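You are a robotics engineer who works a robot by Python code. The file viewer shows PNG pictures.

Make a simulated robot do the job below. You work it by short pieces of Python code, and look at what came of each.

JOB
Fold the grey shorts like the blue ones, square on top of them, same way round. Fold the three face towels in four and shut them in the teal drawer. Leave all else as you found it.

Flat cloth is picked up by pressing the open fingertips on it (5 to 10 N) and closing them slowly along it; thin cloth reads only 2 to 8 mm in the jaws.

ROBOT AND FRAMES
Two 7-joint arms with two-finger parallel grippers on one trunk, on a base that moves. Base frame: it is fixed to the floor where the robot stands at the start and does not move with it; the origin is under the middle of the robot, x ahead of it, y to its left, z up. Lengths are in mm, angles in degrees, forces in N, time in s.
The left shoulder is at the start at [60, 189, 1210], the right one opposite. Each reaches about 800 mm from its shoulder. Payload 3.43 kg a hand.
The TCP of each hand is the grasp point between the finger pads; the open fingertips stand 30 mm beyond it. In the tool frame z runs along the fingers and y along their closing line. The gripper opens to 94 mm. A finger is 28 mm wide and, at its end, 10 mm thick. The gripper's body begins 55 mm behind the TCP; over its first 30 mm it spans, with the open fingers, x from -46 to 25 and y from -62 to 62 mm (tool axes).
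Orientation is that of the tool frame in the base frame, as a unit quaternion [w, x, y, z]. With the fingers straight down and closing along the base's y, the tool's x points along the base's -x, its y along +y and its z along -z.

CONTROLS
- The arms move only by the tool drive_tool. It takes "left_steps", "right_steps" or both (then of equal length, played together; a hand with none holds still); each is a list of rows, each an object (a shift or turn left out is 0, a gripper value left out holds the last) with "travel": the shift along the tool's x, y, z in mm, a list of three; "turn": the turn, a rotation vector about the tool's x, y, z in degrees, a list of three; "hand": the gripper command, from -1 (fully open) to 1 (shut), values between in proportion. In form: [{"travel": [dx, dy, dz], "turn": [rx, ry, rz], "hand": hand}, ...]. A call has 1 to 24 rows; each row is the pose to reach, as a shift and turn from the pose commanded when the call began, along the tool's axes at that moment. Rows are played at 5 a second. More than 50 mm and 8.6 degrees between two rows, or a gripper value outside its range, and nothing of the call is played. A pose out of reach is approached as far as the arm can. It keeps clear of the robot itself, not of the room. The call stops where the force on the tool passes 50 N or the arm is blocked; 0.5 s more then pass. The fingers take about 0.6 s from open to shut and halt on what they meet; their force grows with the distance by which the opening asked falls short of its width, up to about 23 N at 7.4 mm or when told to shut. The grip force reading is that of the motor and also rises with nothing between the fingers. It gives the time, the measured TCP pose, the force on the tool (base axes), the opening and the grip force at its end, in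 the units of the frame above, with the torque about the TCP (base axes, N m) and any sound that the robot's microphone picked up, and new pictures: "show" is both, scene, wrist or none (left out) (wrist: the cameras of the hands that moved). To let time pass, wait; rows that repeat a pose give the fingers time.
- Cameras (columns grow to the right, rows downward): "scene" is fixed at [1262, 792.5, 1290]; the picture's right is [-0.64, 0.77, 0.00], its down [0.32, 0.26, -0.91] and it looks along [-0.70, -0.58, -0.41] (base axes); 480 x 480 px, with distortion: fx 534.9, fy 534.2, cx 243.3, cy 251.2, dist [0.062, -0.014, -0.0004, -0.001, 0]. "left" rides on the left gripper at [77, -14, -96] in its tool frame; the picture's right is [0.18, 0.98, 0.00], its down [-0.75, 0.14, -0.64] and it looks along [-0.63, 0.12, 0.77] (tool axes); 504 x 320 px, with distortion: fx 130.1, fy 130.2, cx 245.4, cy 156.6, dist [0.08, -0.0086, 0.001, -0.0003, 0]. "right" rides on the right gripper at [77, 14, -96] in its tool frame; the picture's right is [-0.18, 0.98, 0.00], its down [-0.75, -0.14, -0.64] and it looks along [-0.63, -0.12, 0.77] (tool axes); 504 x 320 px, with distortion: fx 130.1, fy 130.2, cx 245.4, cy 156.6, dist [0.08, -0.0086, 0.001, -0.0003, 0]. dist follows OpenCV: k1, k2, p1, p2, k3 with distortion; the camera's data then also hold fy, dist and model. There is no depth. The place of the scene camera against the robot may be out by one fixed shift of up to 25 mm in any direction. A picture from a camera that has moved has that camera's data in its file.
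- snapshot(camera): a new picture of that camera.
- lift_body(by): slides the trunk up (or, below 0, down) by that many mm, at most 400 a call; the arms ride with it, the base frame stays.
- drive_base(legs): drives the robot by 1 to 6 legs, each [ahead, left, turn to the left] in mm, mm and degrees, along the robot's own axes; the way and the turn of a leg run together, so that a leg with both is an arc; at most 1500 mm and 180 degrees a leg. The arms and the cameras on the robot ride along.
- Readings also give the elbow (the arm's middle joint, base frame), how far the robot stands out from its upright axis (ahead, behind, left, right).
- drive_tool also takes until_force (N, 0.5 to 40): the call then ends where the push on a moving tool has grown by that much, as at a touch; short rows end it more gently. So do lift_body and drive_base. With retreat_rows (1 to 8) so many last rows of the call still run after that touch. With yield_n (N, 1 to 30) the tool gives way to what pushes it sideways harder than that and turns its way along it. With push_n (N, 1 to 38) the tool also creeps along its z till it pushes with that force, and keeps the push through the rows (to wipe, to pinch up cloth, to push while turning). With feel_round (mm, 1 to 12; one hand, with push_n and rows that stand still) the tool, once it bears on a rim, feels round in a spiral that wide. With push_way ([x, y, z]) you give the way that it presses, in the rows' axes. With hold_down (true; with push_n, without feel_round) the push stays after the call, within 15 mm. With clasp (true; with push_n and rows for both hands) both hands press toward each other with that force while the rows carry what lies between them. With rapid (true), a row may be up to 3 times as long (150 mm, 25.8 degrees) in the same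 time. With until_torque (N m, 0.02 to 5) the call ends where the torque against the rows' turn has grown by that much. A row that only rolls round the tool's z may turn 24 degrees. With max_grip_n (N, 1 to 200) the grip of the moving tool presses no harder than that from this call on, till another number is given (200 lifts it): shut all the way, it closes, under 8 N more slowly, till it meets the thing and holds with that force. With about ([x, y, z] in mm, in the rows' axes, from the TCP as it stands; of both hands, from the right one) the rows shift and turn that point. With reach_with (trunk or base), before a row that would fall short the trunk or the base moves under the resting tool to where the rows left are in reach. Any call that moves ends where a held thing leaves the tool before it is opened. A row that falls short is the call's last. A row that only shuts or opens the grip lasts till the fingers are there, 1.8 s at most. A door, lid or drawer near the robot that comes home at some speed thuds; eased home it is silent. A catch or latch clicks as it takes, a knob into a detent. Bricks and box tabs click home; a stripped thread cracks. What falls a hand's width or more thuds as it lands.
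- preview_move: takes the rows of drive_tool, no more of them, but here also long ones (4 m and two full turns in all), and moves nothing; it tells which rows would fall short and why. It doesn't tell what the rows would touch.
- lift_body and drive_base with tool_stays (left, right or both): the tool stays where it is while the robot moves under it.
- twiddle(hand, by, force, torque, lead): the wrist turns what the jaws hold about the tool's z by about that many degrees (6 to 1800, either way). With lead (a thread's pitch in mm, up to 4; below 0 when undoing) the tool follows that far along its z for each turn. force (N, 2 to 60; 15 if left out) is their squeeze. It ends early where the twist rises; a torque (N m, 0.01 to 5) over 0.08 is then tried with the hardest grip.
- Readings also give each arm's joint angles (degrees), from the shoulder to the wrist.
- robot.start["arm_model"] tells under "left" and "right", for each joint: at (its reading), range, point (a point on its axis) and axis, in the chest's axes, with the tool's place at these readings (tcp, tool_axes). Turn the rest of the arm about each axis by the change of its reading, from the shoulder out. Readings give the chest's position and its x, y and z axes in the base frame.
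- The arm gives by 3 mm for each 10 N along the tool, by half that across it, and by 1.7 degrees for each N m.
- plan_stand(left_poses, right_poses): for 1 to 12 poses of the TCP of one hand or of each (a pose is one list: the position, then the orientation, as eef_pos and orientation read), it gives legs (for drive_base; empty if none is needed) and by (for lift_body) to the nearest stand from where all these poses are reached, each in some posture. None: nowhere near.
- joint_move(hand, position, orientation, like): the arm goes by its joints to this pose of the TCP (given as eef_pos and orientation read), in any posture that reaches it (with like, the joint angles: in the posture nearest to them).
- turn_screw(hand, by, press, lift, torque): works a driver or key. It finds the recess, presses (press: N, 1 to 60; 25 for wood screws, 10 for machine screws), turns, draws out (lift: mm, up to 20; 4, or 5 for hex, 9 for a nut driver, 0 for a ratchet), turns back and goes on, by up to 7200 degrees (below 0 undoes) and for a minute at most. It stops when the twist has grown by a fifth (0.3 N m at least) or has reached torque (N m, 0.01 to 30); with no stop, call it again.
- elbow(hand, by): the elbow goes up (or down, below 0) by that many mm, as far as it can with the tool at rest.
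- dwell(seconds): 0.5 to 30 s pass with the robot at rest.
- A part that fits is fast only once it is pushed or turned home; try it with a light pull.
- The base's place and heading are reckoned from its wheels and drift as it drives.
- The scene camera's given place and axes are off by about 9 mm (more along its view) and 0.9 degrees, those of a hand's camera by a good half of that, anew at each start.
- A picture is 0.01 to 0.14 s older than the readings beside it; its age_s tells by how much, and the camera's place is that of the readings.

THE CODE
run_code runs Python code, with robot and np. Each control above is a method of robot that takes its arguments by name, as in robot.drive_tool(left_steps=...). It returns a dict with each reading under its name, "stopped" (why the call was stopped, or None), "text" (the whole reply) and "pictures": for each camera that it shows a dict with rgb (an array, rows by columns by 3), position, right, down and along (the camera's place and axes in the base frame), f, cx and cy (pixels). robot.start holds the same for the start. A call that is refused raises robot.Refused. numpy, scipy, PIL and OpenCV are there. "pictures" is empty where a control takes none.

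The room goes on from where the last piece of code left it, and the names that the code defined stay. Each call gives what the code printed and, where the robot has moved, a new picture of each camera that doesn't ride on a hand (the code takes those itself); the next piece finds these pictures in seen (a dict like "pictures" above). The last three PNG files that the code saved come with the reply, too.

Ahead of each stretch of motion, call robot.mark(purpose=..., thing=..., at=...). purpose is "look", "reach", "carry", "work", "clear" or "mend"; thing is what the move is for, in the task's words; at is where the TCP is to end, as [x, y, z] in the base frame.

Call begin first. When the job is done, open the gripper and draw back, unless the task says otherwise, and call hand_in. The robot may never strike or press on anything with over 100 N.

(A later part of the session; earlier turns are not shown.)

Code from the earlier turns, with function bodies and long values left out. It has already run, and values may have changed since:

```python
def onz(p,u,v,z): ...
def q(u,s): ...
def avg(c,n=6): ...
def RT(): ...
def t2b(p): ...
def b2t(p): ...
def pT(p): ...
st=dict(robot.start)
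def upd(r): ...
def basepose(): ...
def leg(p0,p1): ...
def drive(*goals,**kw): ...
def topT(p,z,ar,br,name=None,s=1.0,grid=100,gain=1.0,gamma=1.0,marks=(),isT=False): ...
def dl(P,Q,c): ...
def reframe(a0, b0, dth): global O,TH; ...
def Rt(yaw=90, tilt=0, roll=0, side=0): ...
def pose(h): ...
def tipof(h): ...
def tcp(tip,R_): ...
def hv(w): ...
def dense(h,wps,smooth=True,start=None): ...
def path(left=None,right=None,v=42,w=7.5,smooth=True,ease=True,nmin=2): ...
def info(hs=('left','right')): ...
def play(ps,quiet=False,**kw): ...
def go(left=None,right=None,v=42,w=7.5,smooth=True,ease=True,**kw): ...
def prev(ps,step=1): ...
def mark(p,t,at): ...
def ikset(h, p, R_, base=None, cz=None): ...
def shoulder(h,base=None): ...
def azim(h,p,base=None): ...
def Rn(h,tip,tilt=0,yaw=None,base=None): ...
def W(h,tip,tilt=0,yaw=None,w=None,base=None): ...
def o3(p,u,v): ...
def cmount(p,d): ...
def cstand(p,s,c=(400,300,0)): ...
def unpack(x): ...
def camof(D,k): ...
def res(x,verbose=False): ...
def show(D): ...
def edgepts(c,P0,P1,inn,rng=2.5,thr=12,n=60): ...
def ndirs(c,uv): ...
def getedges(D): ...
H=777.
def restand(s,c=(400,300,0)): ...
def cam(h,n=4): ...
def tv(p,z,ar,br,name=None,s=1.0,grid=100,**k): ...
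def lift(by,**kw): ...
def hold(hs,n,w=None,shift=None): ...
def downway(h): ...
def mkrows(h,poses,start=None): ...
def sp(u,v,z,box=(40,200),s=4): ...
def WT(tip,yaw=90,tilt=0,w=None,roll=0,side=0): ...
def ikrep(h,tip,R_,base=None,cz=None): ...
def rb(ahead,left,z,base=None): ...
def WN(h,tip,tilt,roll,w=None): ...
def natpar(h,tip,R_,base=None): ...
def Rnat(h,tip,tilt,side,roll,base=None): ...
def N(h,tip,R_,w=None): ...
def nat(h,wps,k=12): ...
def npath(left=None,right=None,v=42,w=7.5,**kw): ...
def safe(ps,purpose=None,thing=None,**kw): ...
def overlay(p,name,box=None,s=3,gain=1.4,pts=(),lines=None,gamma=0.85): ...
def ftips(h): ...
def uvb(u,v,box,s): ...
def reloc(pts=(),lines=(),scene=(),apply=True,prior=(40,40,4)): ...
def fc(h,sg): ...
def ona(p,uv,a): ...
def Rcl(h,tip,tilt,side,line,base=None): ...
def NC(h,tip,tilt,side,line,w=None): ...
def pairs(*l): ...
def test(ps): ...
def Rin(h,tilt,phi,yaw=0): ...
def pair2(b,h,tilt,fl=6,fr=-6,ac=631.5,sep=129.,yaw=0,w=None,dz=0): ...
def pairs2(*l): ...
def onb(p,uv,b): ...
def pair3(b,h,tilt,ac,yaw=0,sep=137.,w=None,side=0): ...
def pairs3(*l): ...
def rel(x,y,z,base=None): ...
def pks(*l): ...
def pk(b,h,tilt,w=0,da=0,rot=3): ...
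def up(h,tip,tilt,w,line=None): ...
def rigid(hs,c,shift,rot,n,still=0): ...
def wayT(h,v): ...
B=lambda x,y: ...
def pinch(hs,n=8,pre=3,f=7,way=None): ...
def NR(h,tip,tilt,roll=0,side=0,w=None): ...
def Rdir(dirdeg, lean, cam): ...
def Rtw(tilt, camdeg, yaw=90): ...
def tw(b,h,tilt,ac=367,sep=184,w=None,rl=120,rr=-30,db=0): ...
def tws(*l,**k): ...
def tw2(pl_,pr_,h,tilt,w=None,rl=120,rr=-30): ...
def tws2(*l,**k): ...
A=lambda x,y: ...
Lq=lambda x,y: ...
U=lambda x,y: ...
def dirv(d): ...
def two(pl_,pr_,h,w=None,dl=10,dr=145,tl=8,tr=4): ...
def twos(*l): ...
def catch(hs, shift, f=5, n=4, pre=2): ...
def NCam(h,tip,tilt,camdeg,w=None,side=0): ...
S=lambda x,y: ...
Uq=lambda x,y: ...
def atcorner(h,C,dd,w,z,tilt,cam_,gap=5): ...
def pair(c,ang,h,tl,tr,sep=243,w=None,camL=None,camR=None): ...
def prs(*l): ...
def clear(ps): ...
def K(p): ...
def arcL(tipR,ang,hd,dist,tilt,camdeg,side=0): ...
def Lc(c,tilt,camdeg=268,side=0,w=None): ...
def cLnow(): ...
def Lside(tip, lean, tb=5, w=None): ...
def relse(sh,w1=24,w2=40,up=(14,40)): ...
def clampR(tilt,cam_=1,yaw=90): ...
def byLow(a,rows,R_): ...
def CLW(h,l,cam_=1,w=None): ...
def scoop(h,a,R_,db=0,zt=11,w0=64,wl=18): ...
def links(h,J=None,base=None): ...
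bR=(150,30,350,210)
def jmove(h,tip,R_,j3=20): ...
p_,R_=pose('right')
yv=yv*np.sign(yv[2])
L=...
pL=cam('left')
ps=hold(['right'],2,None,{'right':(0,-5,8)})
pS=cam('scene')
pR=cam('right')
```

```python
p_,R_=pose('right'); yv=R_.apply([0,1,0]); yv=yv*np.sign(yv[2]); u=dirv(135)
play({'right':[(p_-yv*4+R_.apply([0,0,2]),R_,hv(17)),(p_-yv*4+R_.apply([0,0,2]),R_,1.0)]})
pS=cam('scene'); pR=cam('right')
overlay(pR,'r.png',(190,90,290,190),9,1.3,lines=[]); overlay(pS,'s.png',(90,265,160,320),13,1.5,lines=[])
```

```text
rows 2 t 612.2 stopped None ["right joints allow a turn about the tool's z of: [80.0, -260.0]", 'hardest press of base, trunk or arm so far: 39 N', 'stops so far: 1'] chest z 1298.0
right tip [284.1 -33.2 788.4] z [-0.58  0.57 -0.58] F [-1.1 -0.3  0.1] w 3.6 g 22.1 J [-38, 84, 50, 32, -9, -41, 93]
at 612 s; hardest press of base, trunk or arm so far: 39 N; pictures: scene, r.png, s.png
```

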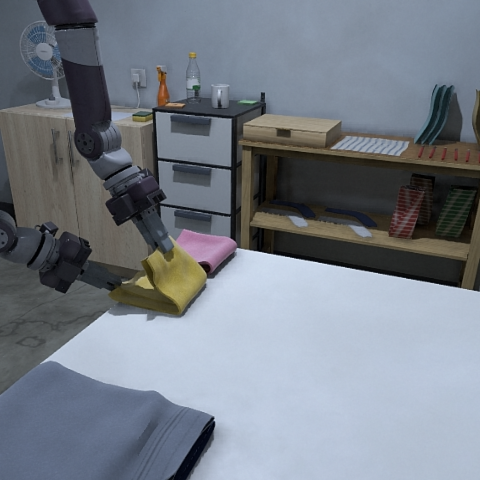

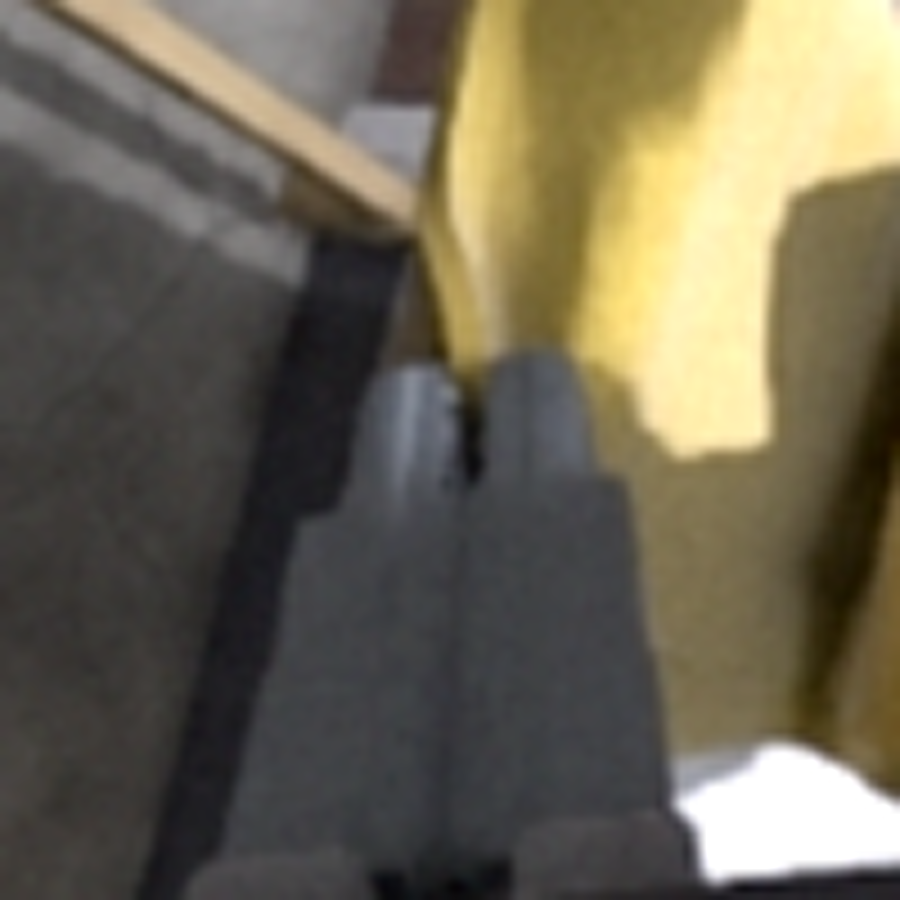

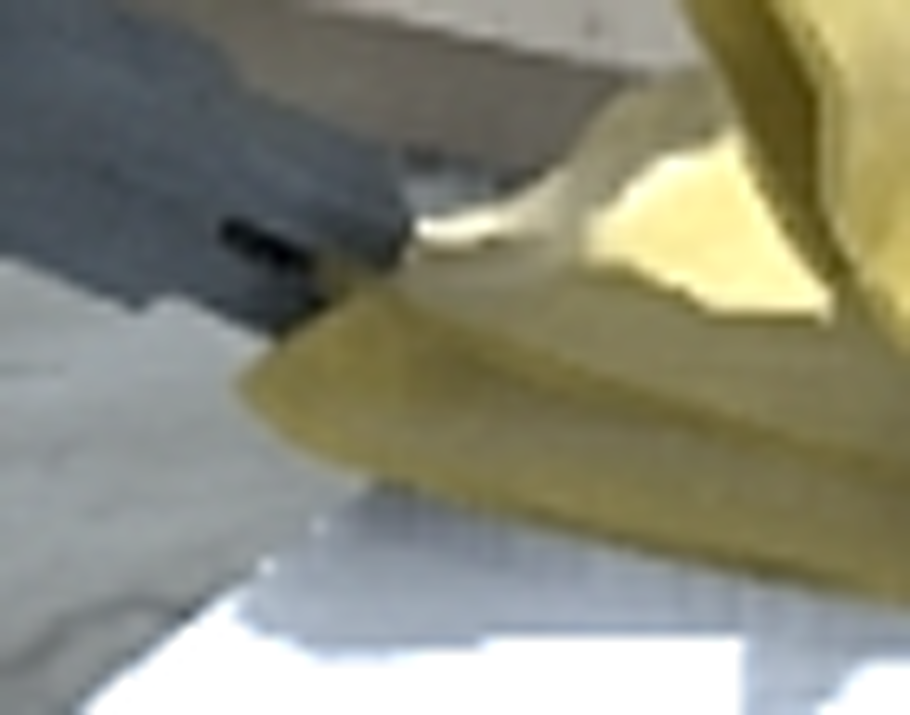

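```python
p_,R_=pose('right')
ps={'right':[(p_+s,R_,1.0) for s in np.array([(1,1,8),(8,4,14),(18,8,15),(27,11,14),(32,13,13)],float)]}
safe(ps,'mend','yellow face towel'); print(links('right')[2])
pS=cam('scene'); pL=cam('left'); pR=cam('right')
tv(pL,H+4,(130,380),(-80,160),'t.png',3.5,25,gain=1.3); overlay(pS,'s.png',(70,230,210,340),7,1.4,lines=[]); overlay(pR,'r.png',bR,5,1.2,lines=[])
```

```text
rows 5 t 613.5 stopped None ["right joints allow a turn about the tool's z of: [80.0, -270.0]", 'hardest press of base, trunk or arm so far: 39 N', 'stops so far: 1'] chest z 1298.0
right tip [315.8 -20.  801.6] z [-0.58  0.57 -0.58] F [-1.6 -0.3 -0.3] w 3.6 g 23.3 J [-32, 79, 53, 36, -15, -43, 94]
[ 272.  -54. -102.]
at 614 s; hardest press of base, trunk or arm so far: 39 N; pictures: scene, t.png, s.png, r.png
```

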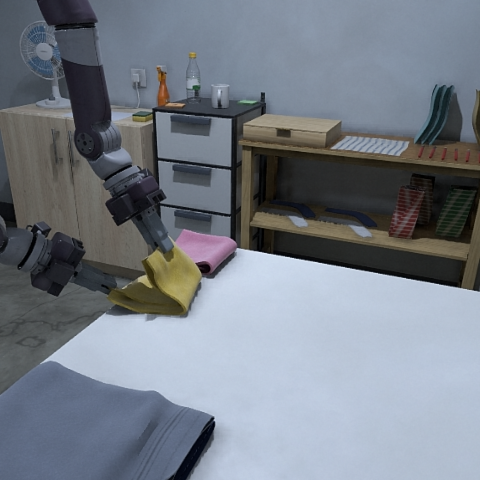

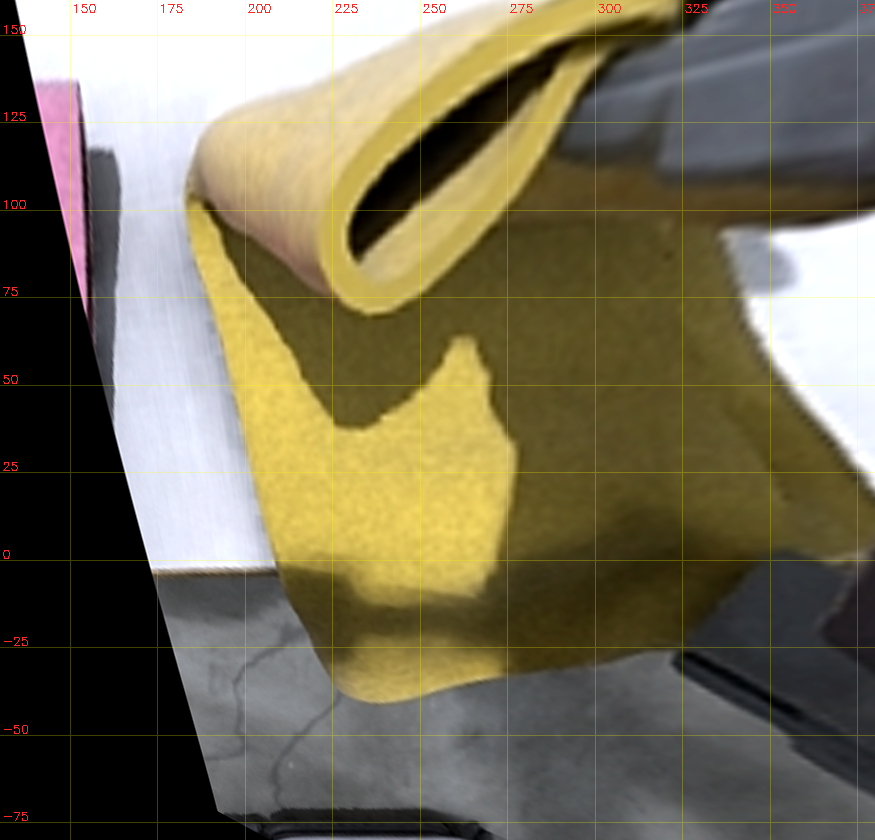

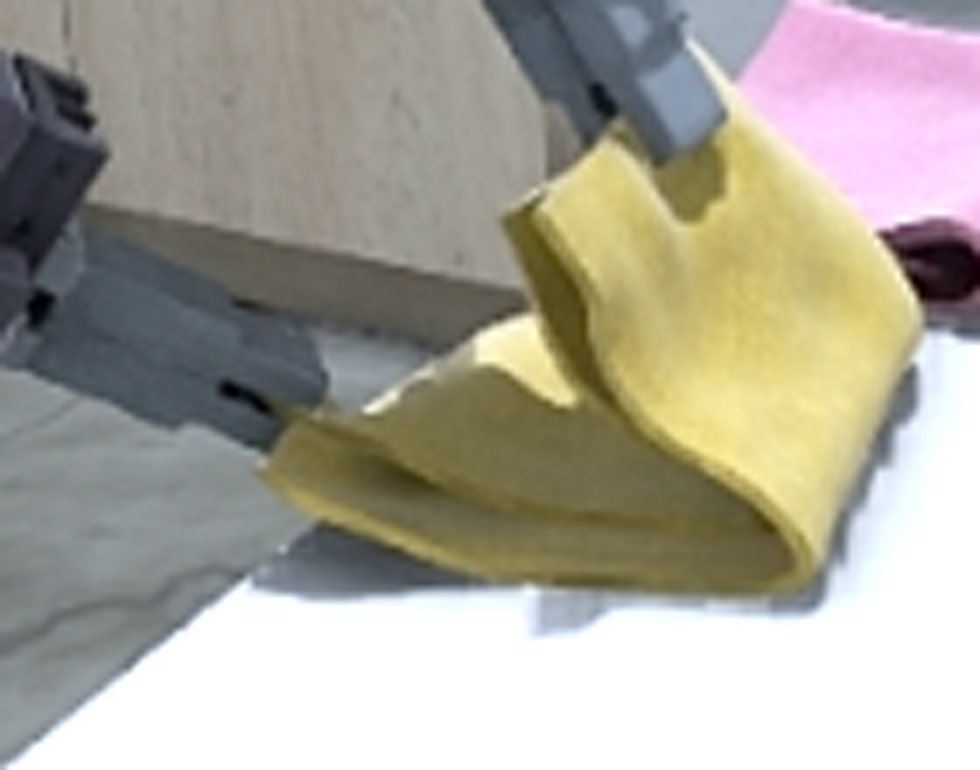

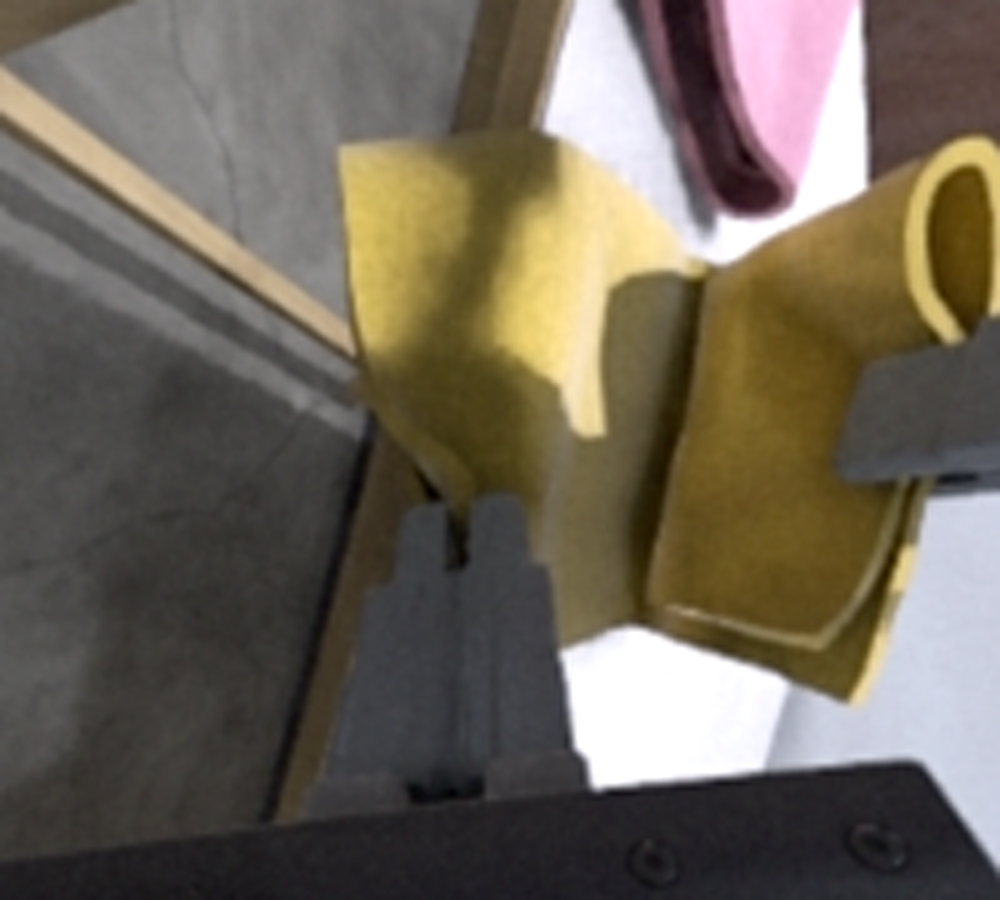

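```python
p_,R_=pose('right'); yv=R_.apply([0,1,0]); yv=yv*np.sign(yv[2])
S_=np.array([(-10,-4,0),(-24,-9,0),(-36,-12,0)],float)
ps={'right':[(p_+s,R_,1.0) for s in S_]+[(p_+S_[-1]+yv*7,R_,hv(17))]}
safe(ps,'mend','yellow face towel'); print(links('right')[2])
pS=cam('scene'); pL=cam('left'); pR=cam('right')
overlay(pR,'r.png',(190,90,290,190),9,1.3,lines=[]); overlay(pS,'s.png',(90,260,160,315),13,1.5,lines=[]); tv(pL,H+4,(130,380),(-80,160),'t.png',3.5,25,gain=1.3)
```

```text
rows 4 t 614.8 stopped None ["right joints allow a turn about the tool's z of: [80.0, -260.0]", 'hardest press of base, trunk or arm so far: 39 N', 'stops so far: 1'] chest z 1298.0
right tip [277.7 -28.9 806.9] z [-0.58  0.58 -0.58] F [-1.4 -0.2 -0.4] w 16.6 g 0.1 J [-39, 80, 51, 35, -8, -41, 92]
[ 259.  -30. -101.]
at 615 s; hardest press of base, trunk or arm so far: 39 N; pictures: scene, r.png, s.png, t.png
```

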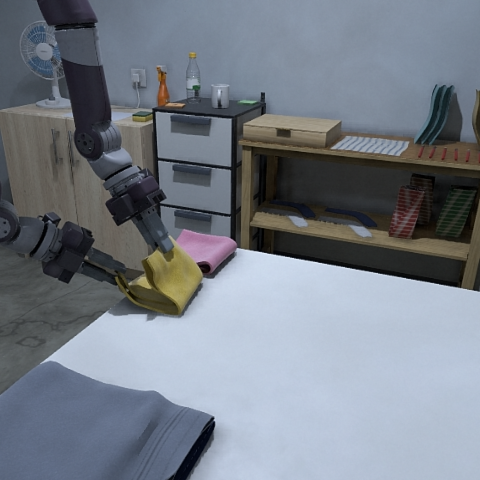

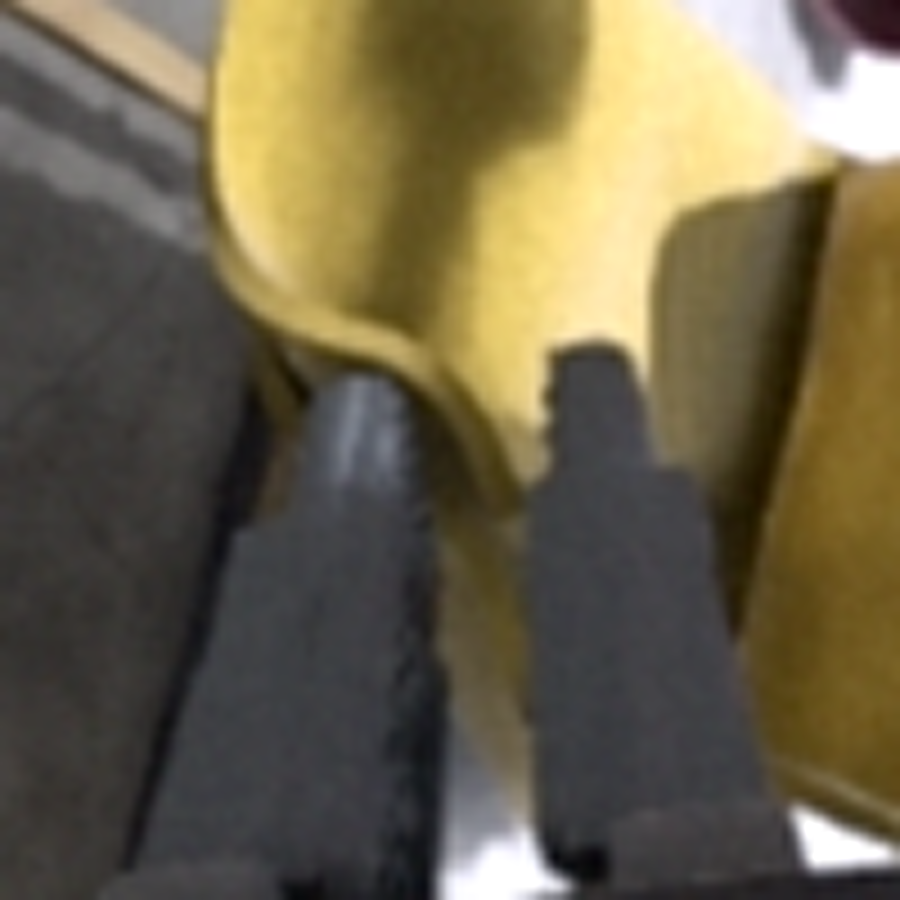

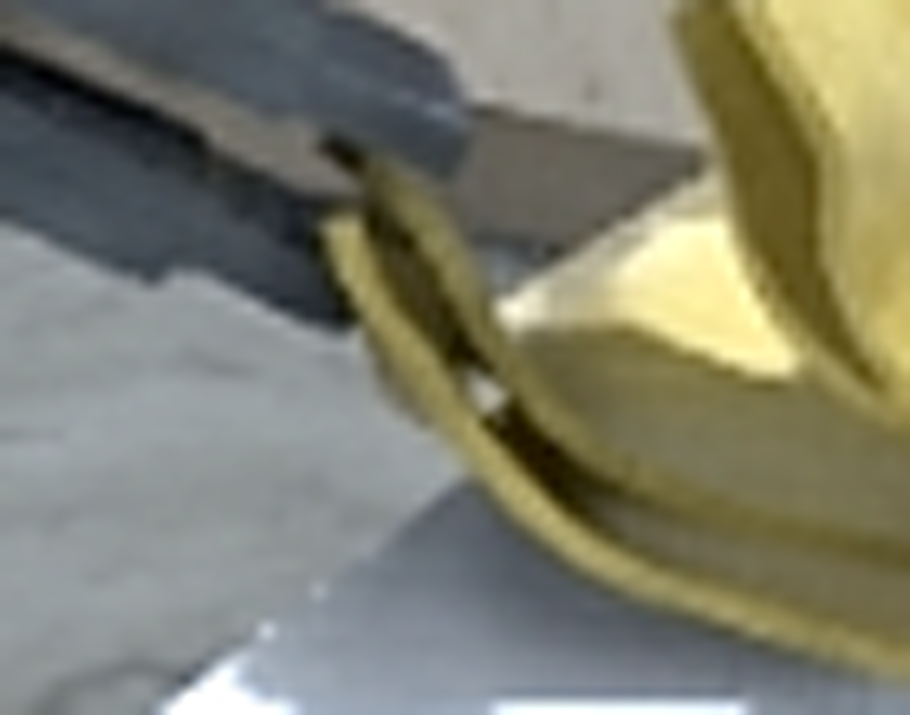

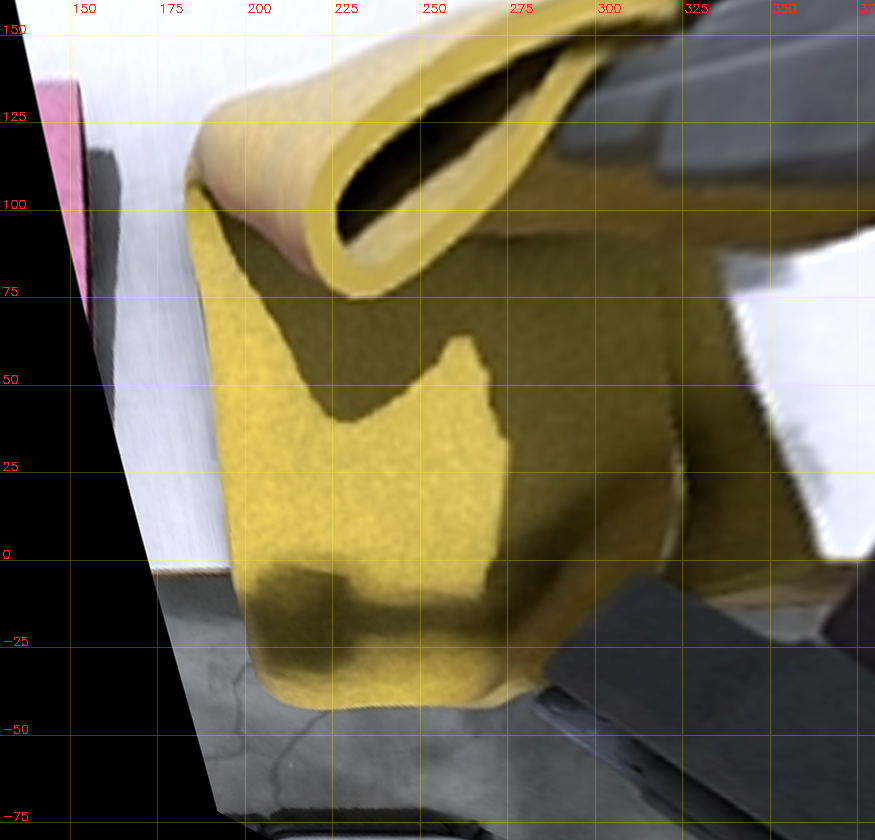

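```python
p_,R_=pose('right'); s=np.array([-3,-6,3.])
play({'right':[(p_+s,R_,hv(17)),(p_+s,R_,1.0)]})
if st['right_gripper_width']>1.5:
    play(hold(['right'],2,None,{'right':(8,-2,14)}))
pS=cam('scene'); pL=cam('left'); pR=cam('right')
overlay(pR,'r.png',(190,90,290,190),9,1.3,lines=[]); overlay(pS,'s.png',(90,255,160,315),13,1.5,lines=[]); tv(pL,H+4,(130,380),(-80,160),'t.png',3.5,25,gain=1.3)
```

```text
rows 2 t 615.7 stopped None ["right joints allow a turn about the tool's z of: [80.0, -260.0]", 'hardest press of base, trunk or arm so far: 39 N', 'stops so far: 1'] chest z 1298.0
right tip [274.1 -35.2 810.6] z [-0.58  0.58 -0.58] F [-1.1 -0.3 -0.4] w 2.5 g 23.1 J [-40, 78, 52, 36, -6, -41, 92]
rows 2 t 616.5 stopped None ["right joints allow a turn about the tool's z of: [80.0, -260.0]", 'hardest press of base, trunk or arm so far: 39 N', 'stops so far: 1'] chest z 1298.0
right tip [283.  -37.8 824.1] z [-0.58  0.58 -0.58] F [-1.3 -0.1 -0.4] w 2.5 g 22.9 J [-39, 73, 56, 39, -7, -43, 92]
at 617 s; hardest press of base, trunk or arm so far: 39 N; pictures: scene, r.png, s.png, t.png
```

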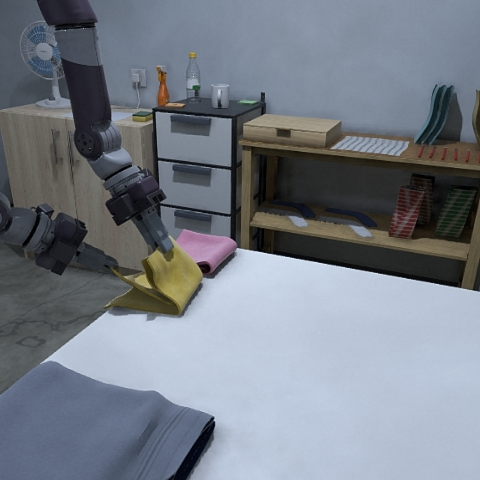

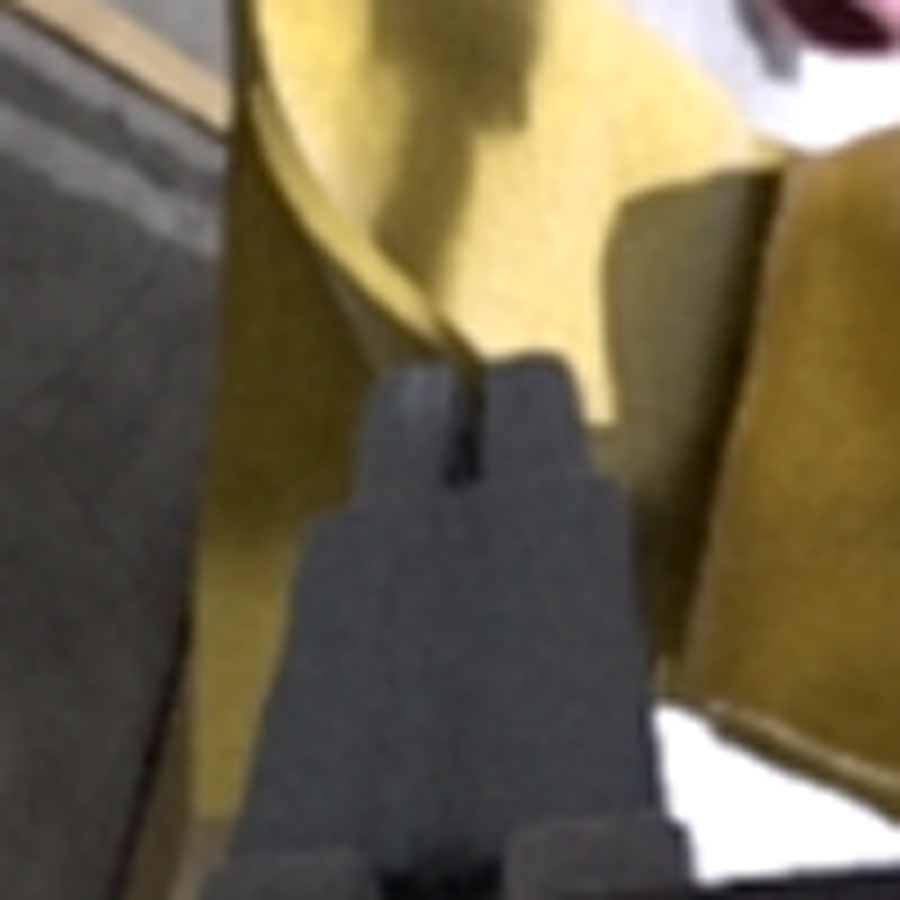

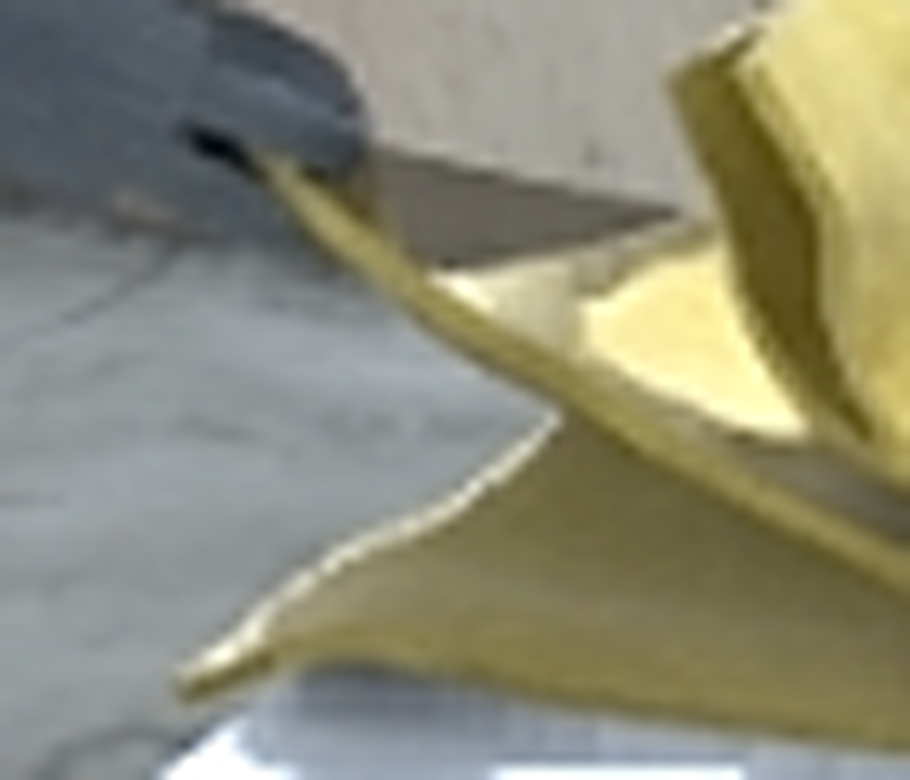

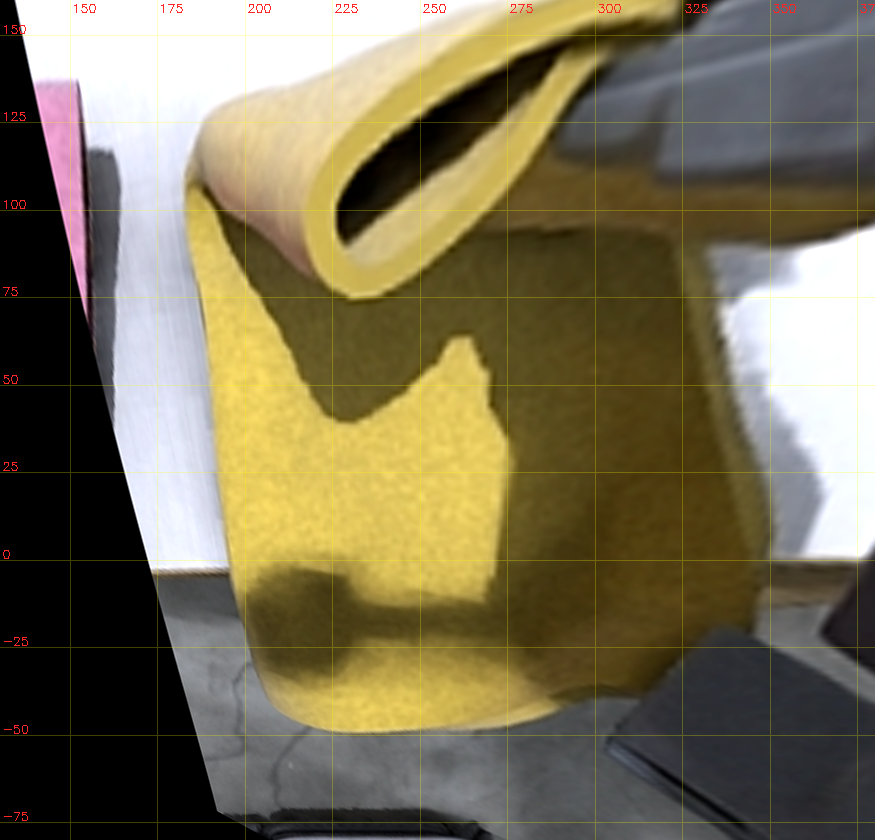

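```python
print(onz(pS,*uvb(180,690,(90,255),13),H-2))
p_,R_=pose('right')
T_=[(295,-34,826),(310,-28,824),(323,-23,817),(332,-19,808),(336,-17,801)]
ps={'right':[(tcp(np.array(t,float),R_),R_,1.0) for t in T_]}
safe(ps,'mend','yellow face towel'); print(links('right')[2])
pS=cam('scene'); pL=cam('left'); pR=cam('right')
tv(pL,H+4,(130,400),(-80,160),'t.png',3.3,25,gain=1.3); overlay(pS,'s.png',(70,230,210,340),7,1.4,lines=[]); overlay(pR,'r.png',bR,5,1.2,lines=[])
```

```text
[348.4950588  -14.13865599 775.        ]
rows 5 t 617.9 stopped None ["right joints allow a turn about the tool's z of: [80.0, -270.0]", 'hardest press of base, trunk or arm so far: 39 N', 'stops so far: 1'] chest z 1298.0
right tip [335.  -16.4 801.2] z [-0.58  0.58 -0.58] F [-1.5 -0.2  0.1] w 2.5 g 22.9 J [-30, 78, 54, 37, -18, -45, 94]
[ 278.  -66. -100.]
at 618 s; hardest press of base, trunk or arm so far: 39 N; pictures: scene, t.png, s.png, r.png
```

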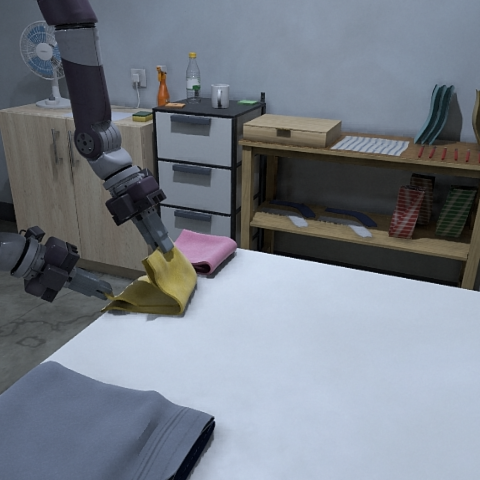

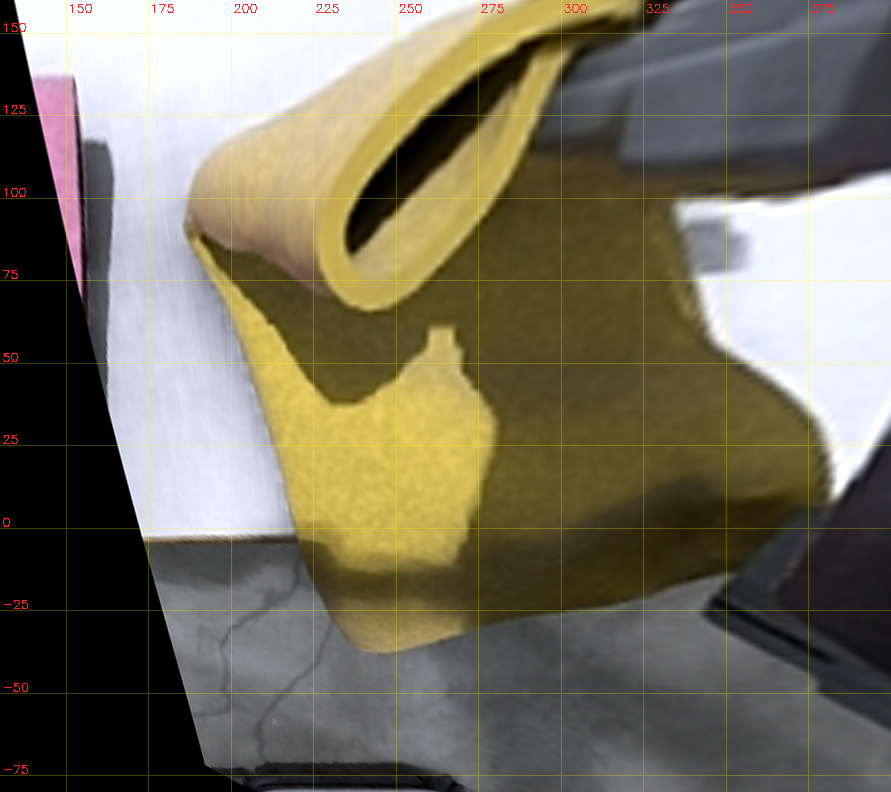

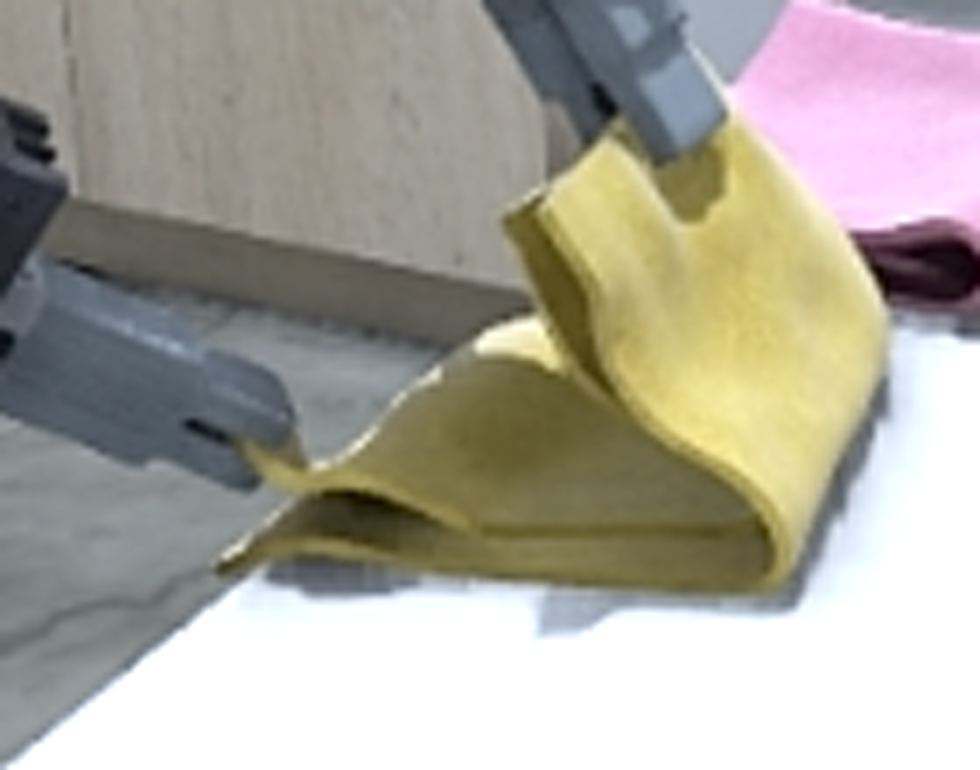

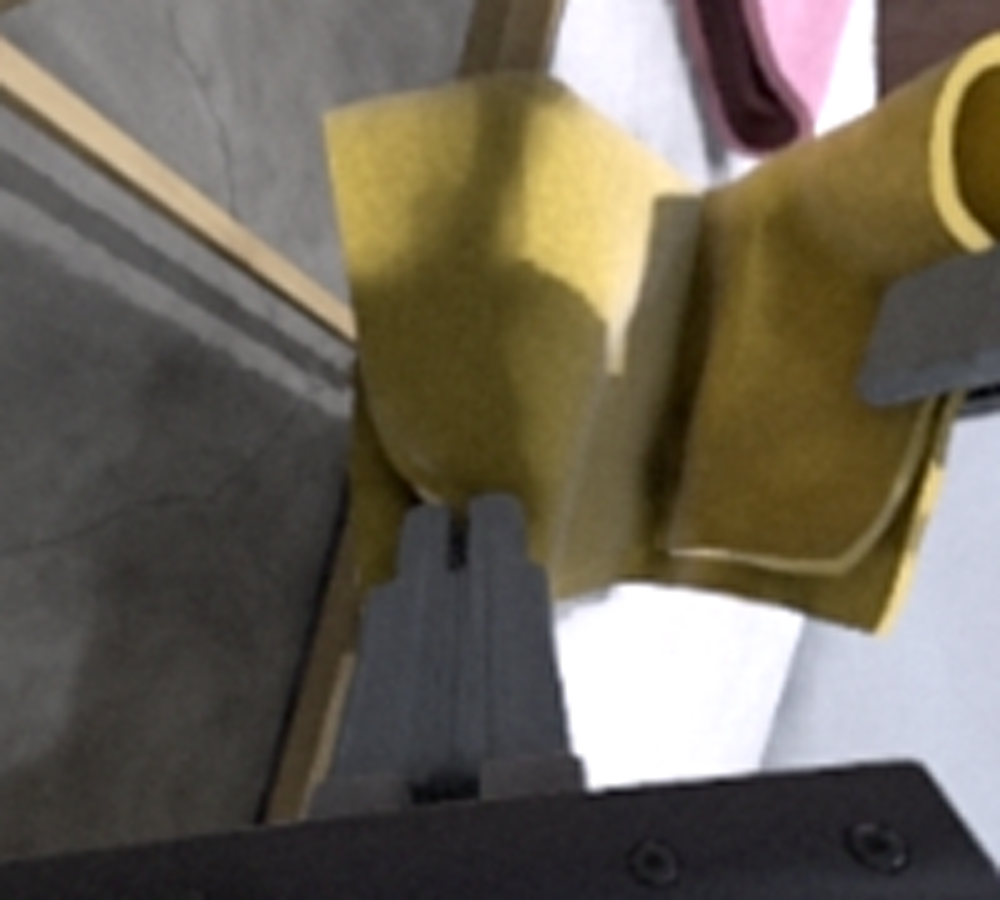

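```python
p_,R_=pose('right'); yv=R_.apply([0,1,0]); yv=yv*np.sign(yv[2]); u=dirv(135); t0=tipof('right')+[5,0,-2]
L=[(t0,0),(t0,18),(t0-u*14+[0,0,-2],32),(t0-u*32+[0,0,2],40),(t0-u*45+[20,10,25],44)]
ps={'right':[(tcp(x+yv*w/2,R_),R_,hv(w)) for x,w in L]}
safe(ps,'clear','yellow face towel')
Rw=[NCam('right',(450,-20,880),44,255,44),NCam('right',(560,40,950),36,272,44),NCam('right',(600,55,975),34,280,44)]
ps=npath(None,Rw,v=36,w=8); safe(ps,'clear','yellow face towel'); print(links('right'))
pS=cam('scene'); pL=cam('left')
tv(pL,H+4,(130,400),(-80,160),'t.png',3.3,25,gain=1.3); overlay(pS,'s.png',(70,230,210,340),7,1.4,lines=[])
```

```text
rows 5 t 619.5 stopped None ["right joints allow a turn about the tool's z of: [80.0, -270.0]", 'hardest press of base, trunk or arm so far: 39 N', 'stops so far: 1'] chest z 1298.0
right tip [383.7 -29.6 842.2] z [-0.58  0.58 -0.57] F [-1.3 -0.6 -0.2] w 43.5 g 0.1 J [-23, 63, 64, 49, -23, -52, 92]
rows 11 t 622.1 stopped None ["right joints allow a turn about the tool's z of: [340.0, -160.0]", 'hardest press of base, trunk or arm so far: 39 N', 'stops so far: 1'] chest z 1301.7
right tip [599.7  55.5 975.7] z [-0.04  0.55 -0.83] F [-1.5 -0.6  0.4] w 43.5 g 0.0 J [-4, 28, 61, 69, 2, -12, -9]
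[[  60. -189.    0.]
 [ 134. -183.  140.]
 [ 293. -171.  108.]
 [ 427. -161. -130.]]
at 622 s; hardest press of base, trunk or arm so far: 39 N; pictures: scene, t.png, s.png
```

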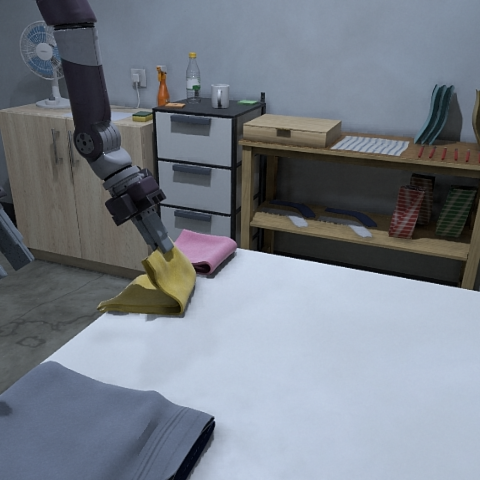

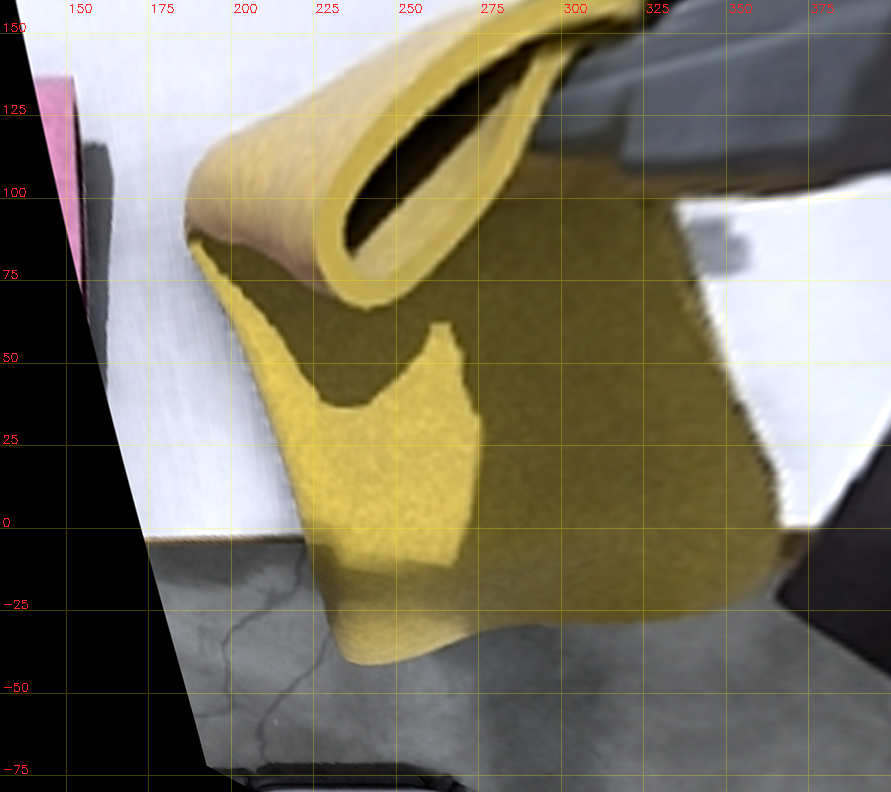

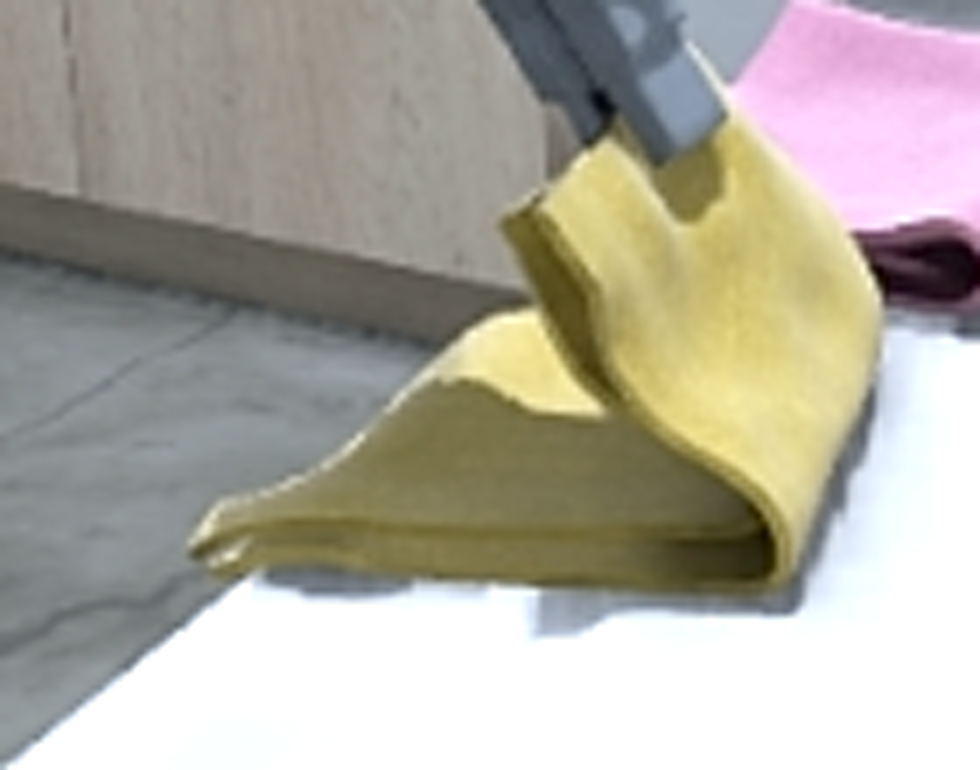

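```python
Lw=[N('left',np.array([a,b,H+z],float),clampR(35,1,y)) for a,b,z,y in [(266,32,76,98),(280,6,54,103),(289,-10,32,105)]]
ps=npath(Lw,None,v=22,w=7); safe(ps,'work','yellow face towel')
pS=cam('scene'); pL=cam('left')
overlay(pS,'s.png',(80,230,220,340),7,1.3,lines=[]); overlay(pL,'l.png',(100,0,400,220),3.3,1.2)
```

```text
rows 6 t 623.7 stopped None ["left joints allow a turn about the tool's z of: [80.0, -290.0]", 'hardest press of base, trunk or arm so far: 39 N', 'stops so far: 1'] chest z 1301.7
left tip [288.6  -9.6 808.7] z [-0.15  0.56 -0.82] F [-0.3  0.1  1.2] w 5.4 g 18.3 J [-12, 73, 32, 79, 24, -39, -86]
at 624 s; hardest press of base, trunk or arm so far: 39 N; pictures: scene, s.png, l.png
```

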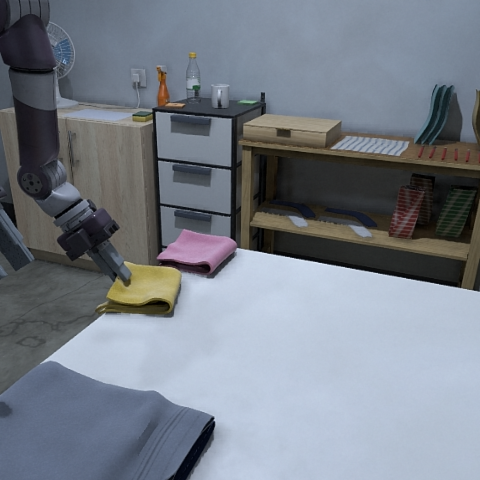

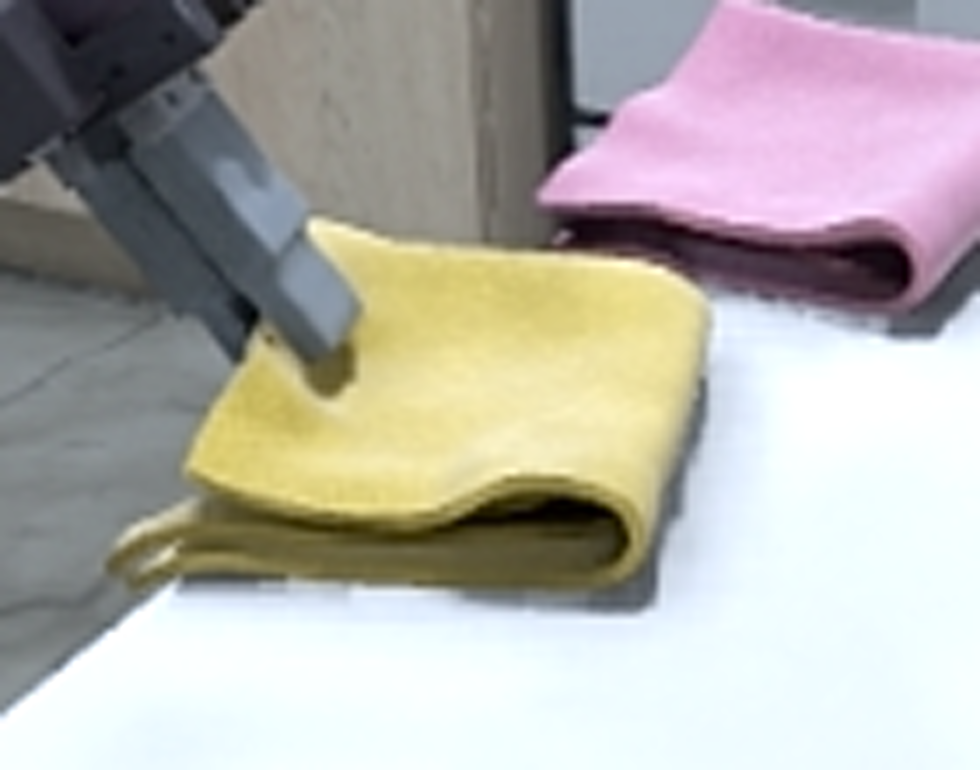

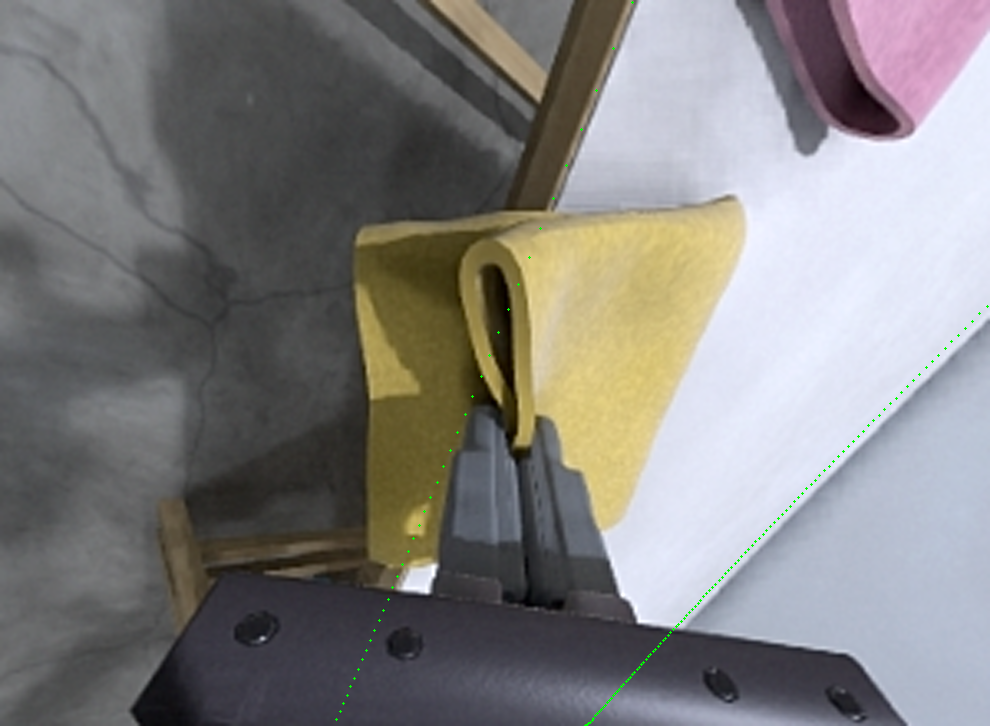

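```python
print(ona(pS,uvb(187,470,(80,230),7),352),ona(pS,uvb(108,565,(80,230),7),360),ona(pS,uvb(130,585,(80,230),7),360))
p_,R_=pose('left'); yv=R_.apply([0,1,0]); yv=yv*np.sign(yv[2]); u=dirv(105); t0=tipof('left')-u*12+[2,0,-3]
L=[(t0-yv*2.7,5.4),(t0-u*6+[0,0,-2],20),(t0-u*18+[0,0,-2],38),(t0-u*36,48),(t0-u*48+[0,0,16],48),(t0-u*48+[0,0,50],46),(t0-u*44+[0,0,85],44)]
ps={'left':[(tcp(x+yv*w/2,R_),R_,hv(w) if i else 1.0) for i,(x,w) in enumerate(L)]}
safe(ps,'clear','yellow face towel')
pS=cam('scene'); pL=cam('left')
overlay(pS,'s.png',(80,230,220,340),7,1.3,lines=[]); overlay(pL,'l.png',(100,0,400,220),3.3,1.2)
tv(pL,H+14,(150,410),(-90,170),'t.png',3,50,gain=1.2)
```

```text
[352.  -3. 802.] [360. -24. 773.] [360. -18. 769.]
rows 7 t 625.7 stopped None ["left joints allow a turn about the tool's z of: [90.0, -280.0]", 'hardest press of base, trunk or arm so far: 39 N', 'stops so far: 1'] chest z 1301.7
left tip [300.3 -46.7 903.6] z [-0.15  0.55 -0.82] F [-0.4 -0.3  0.9] w 43.7 g 0.2 J [-16, 51, 38, 100, 26, -43, -83]
at 626 s; hardest press of base, trunk or arm so far: 39 N; pictures: scene, s.png, l.png, t.png
```

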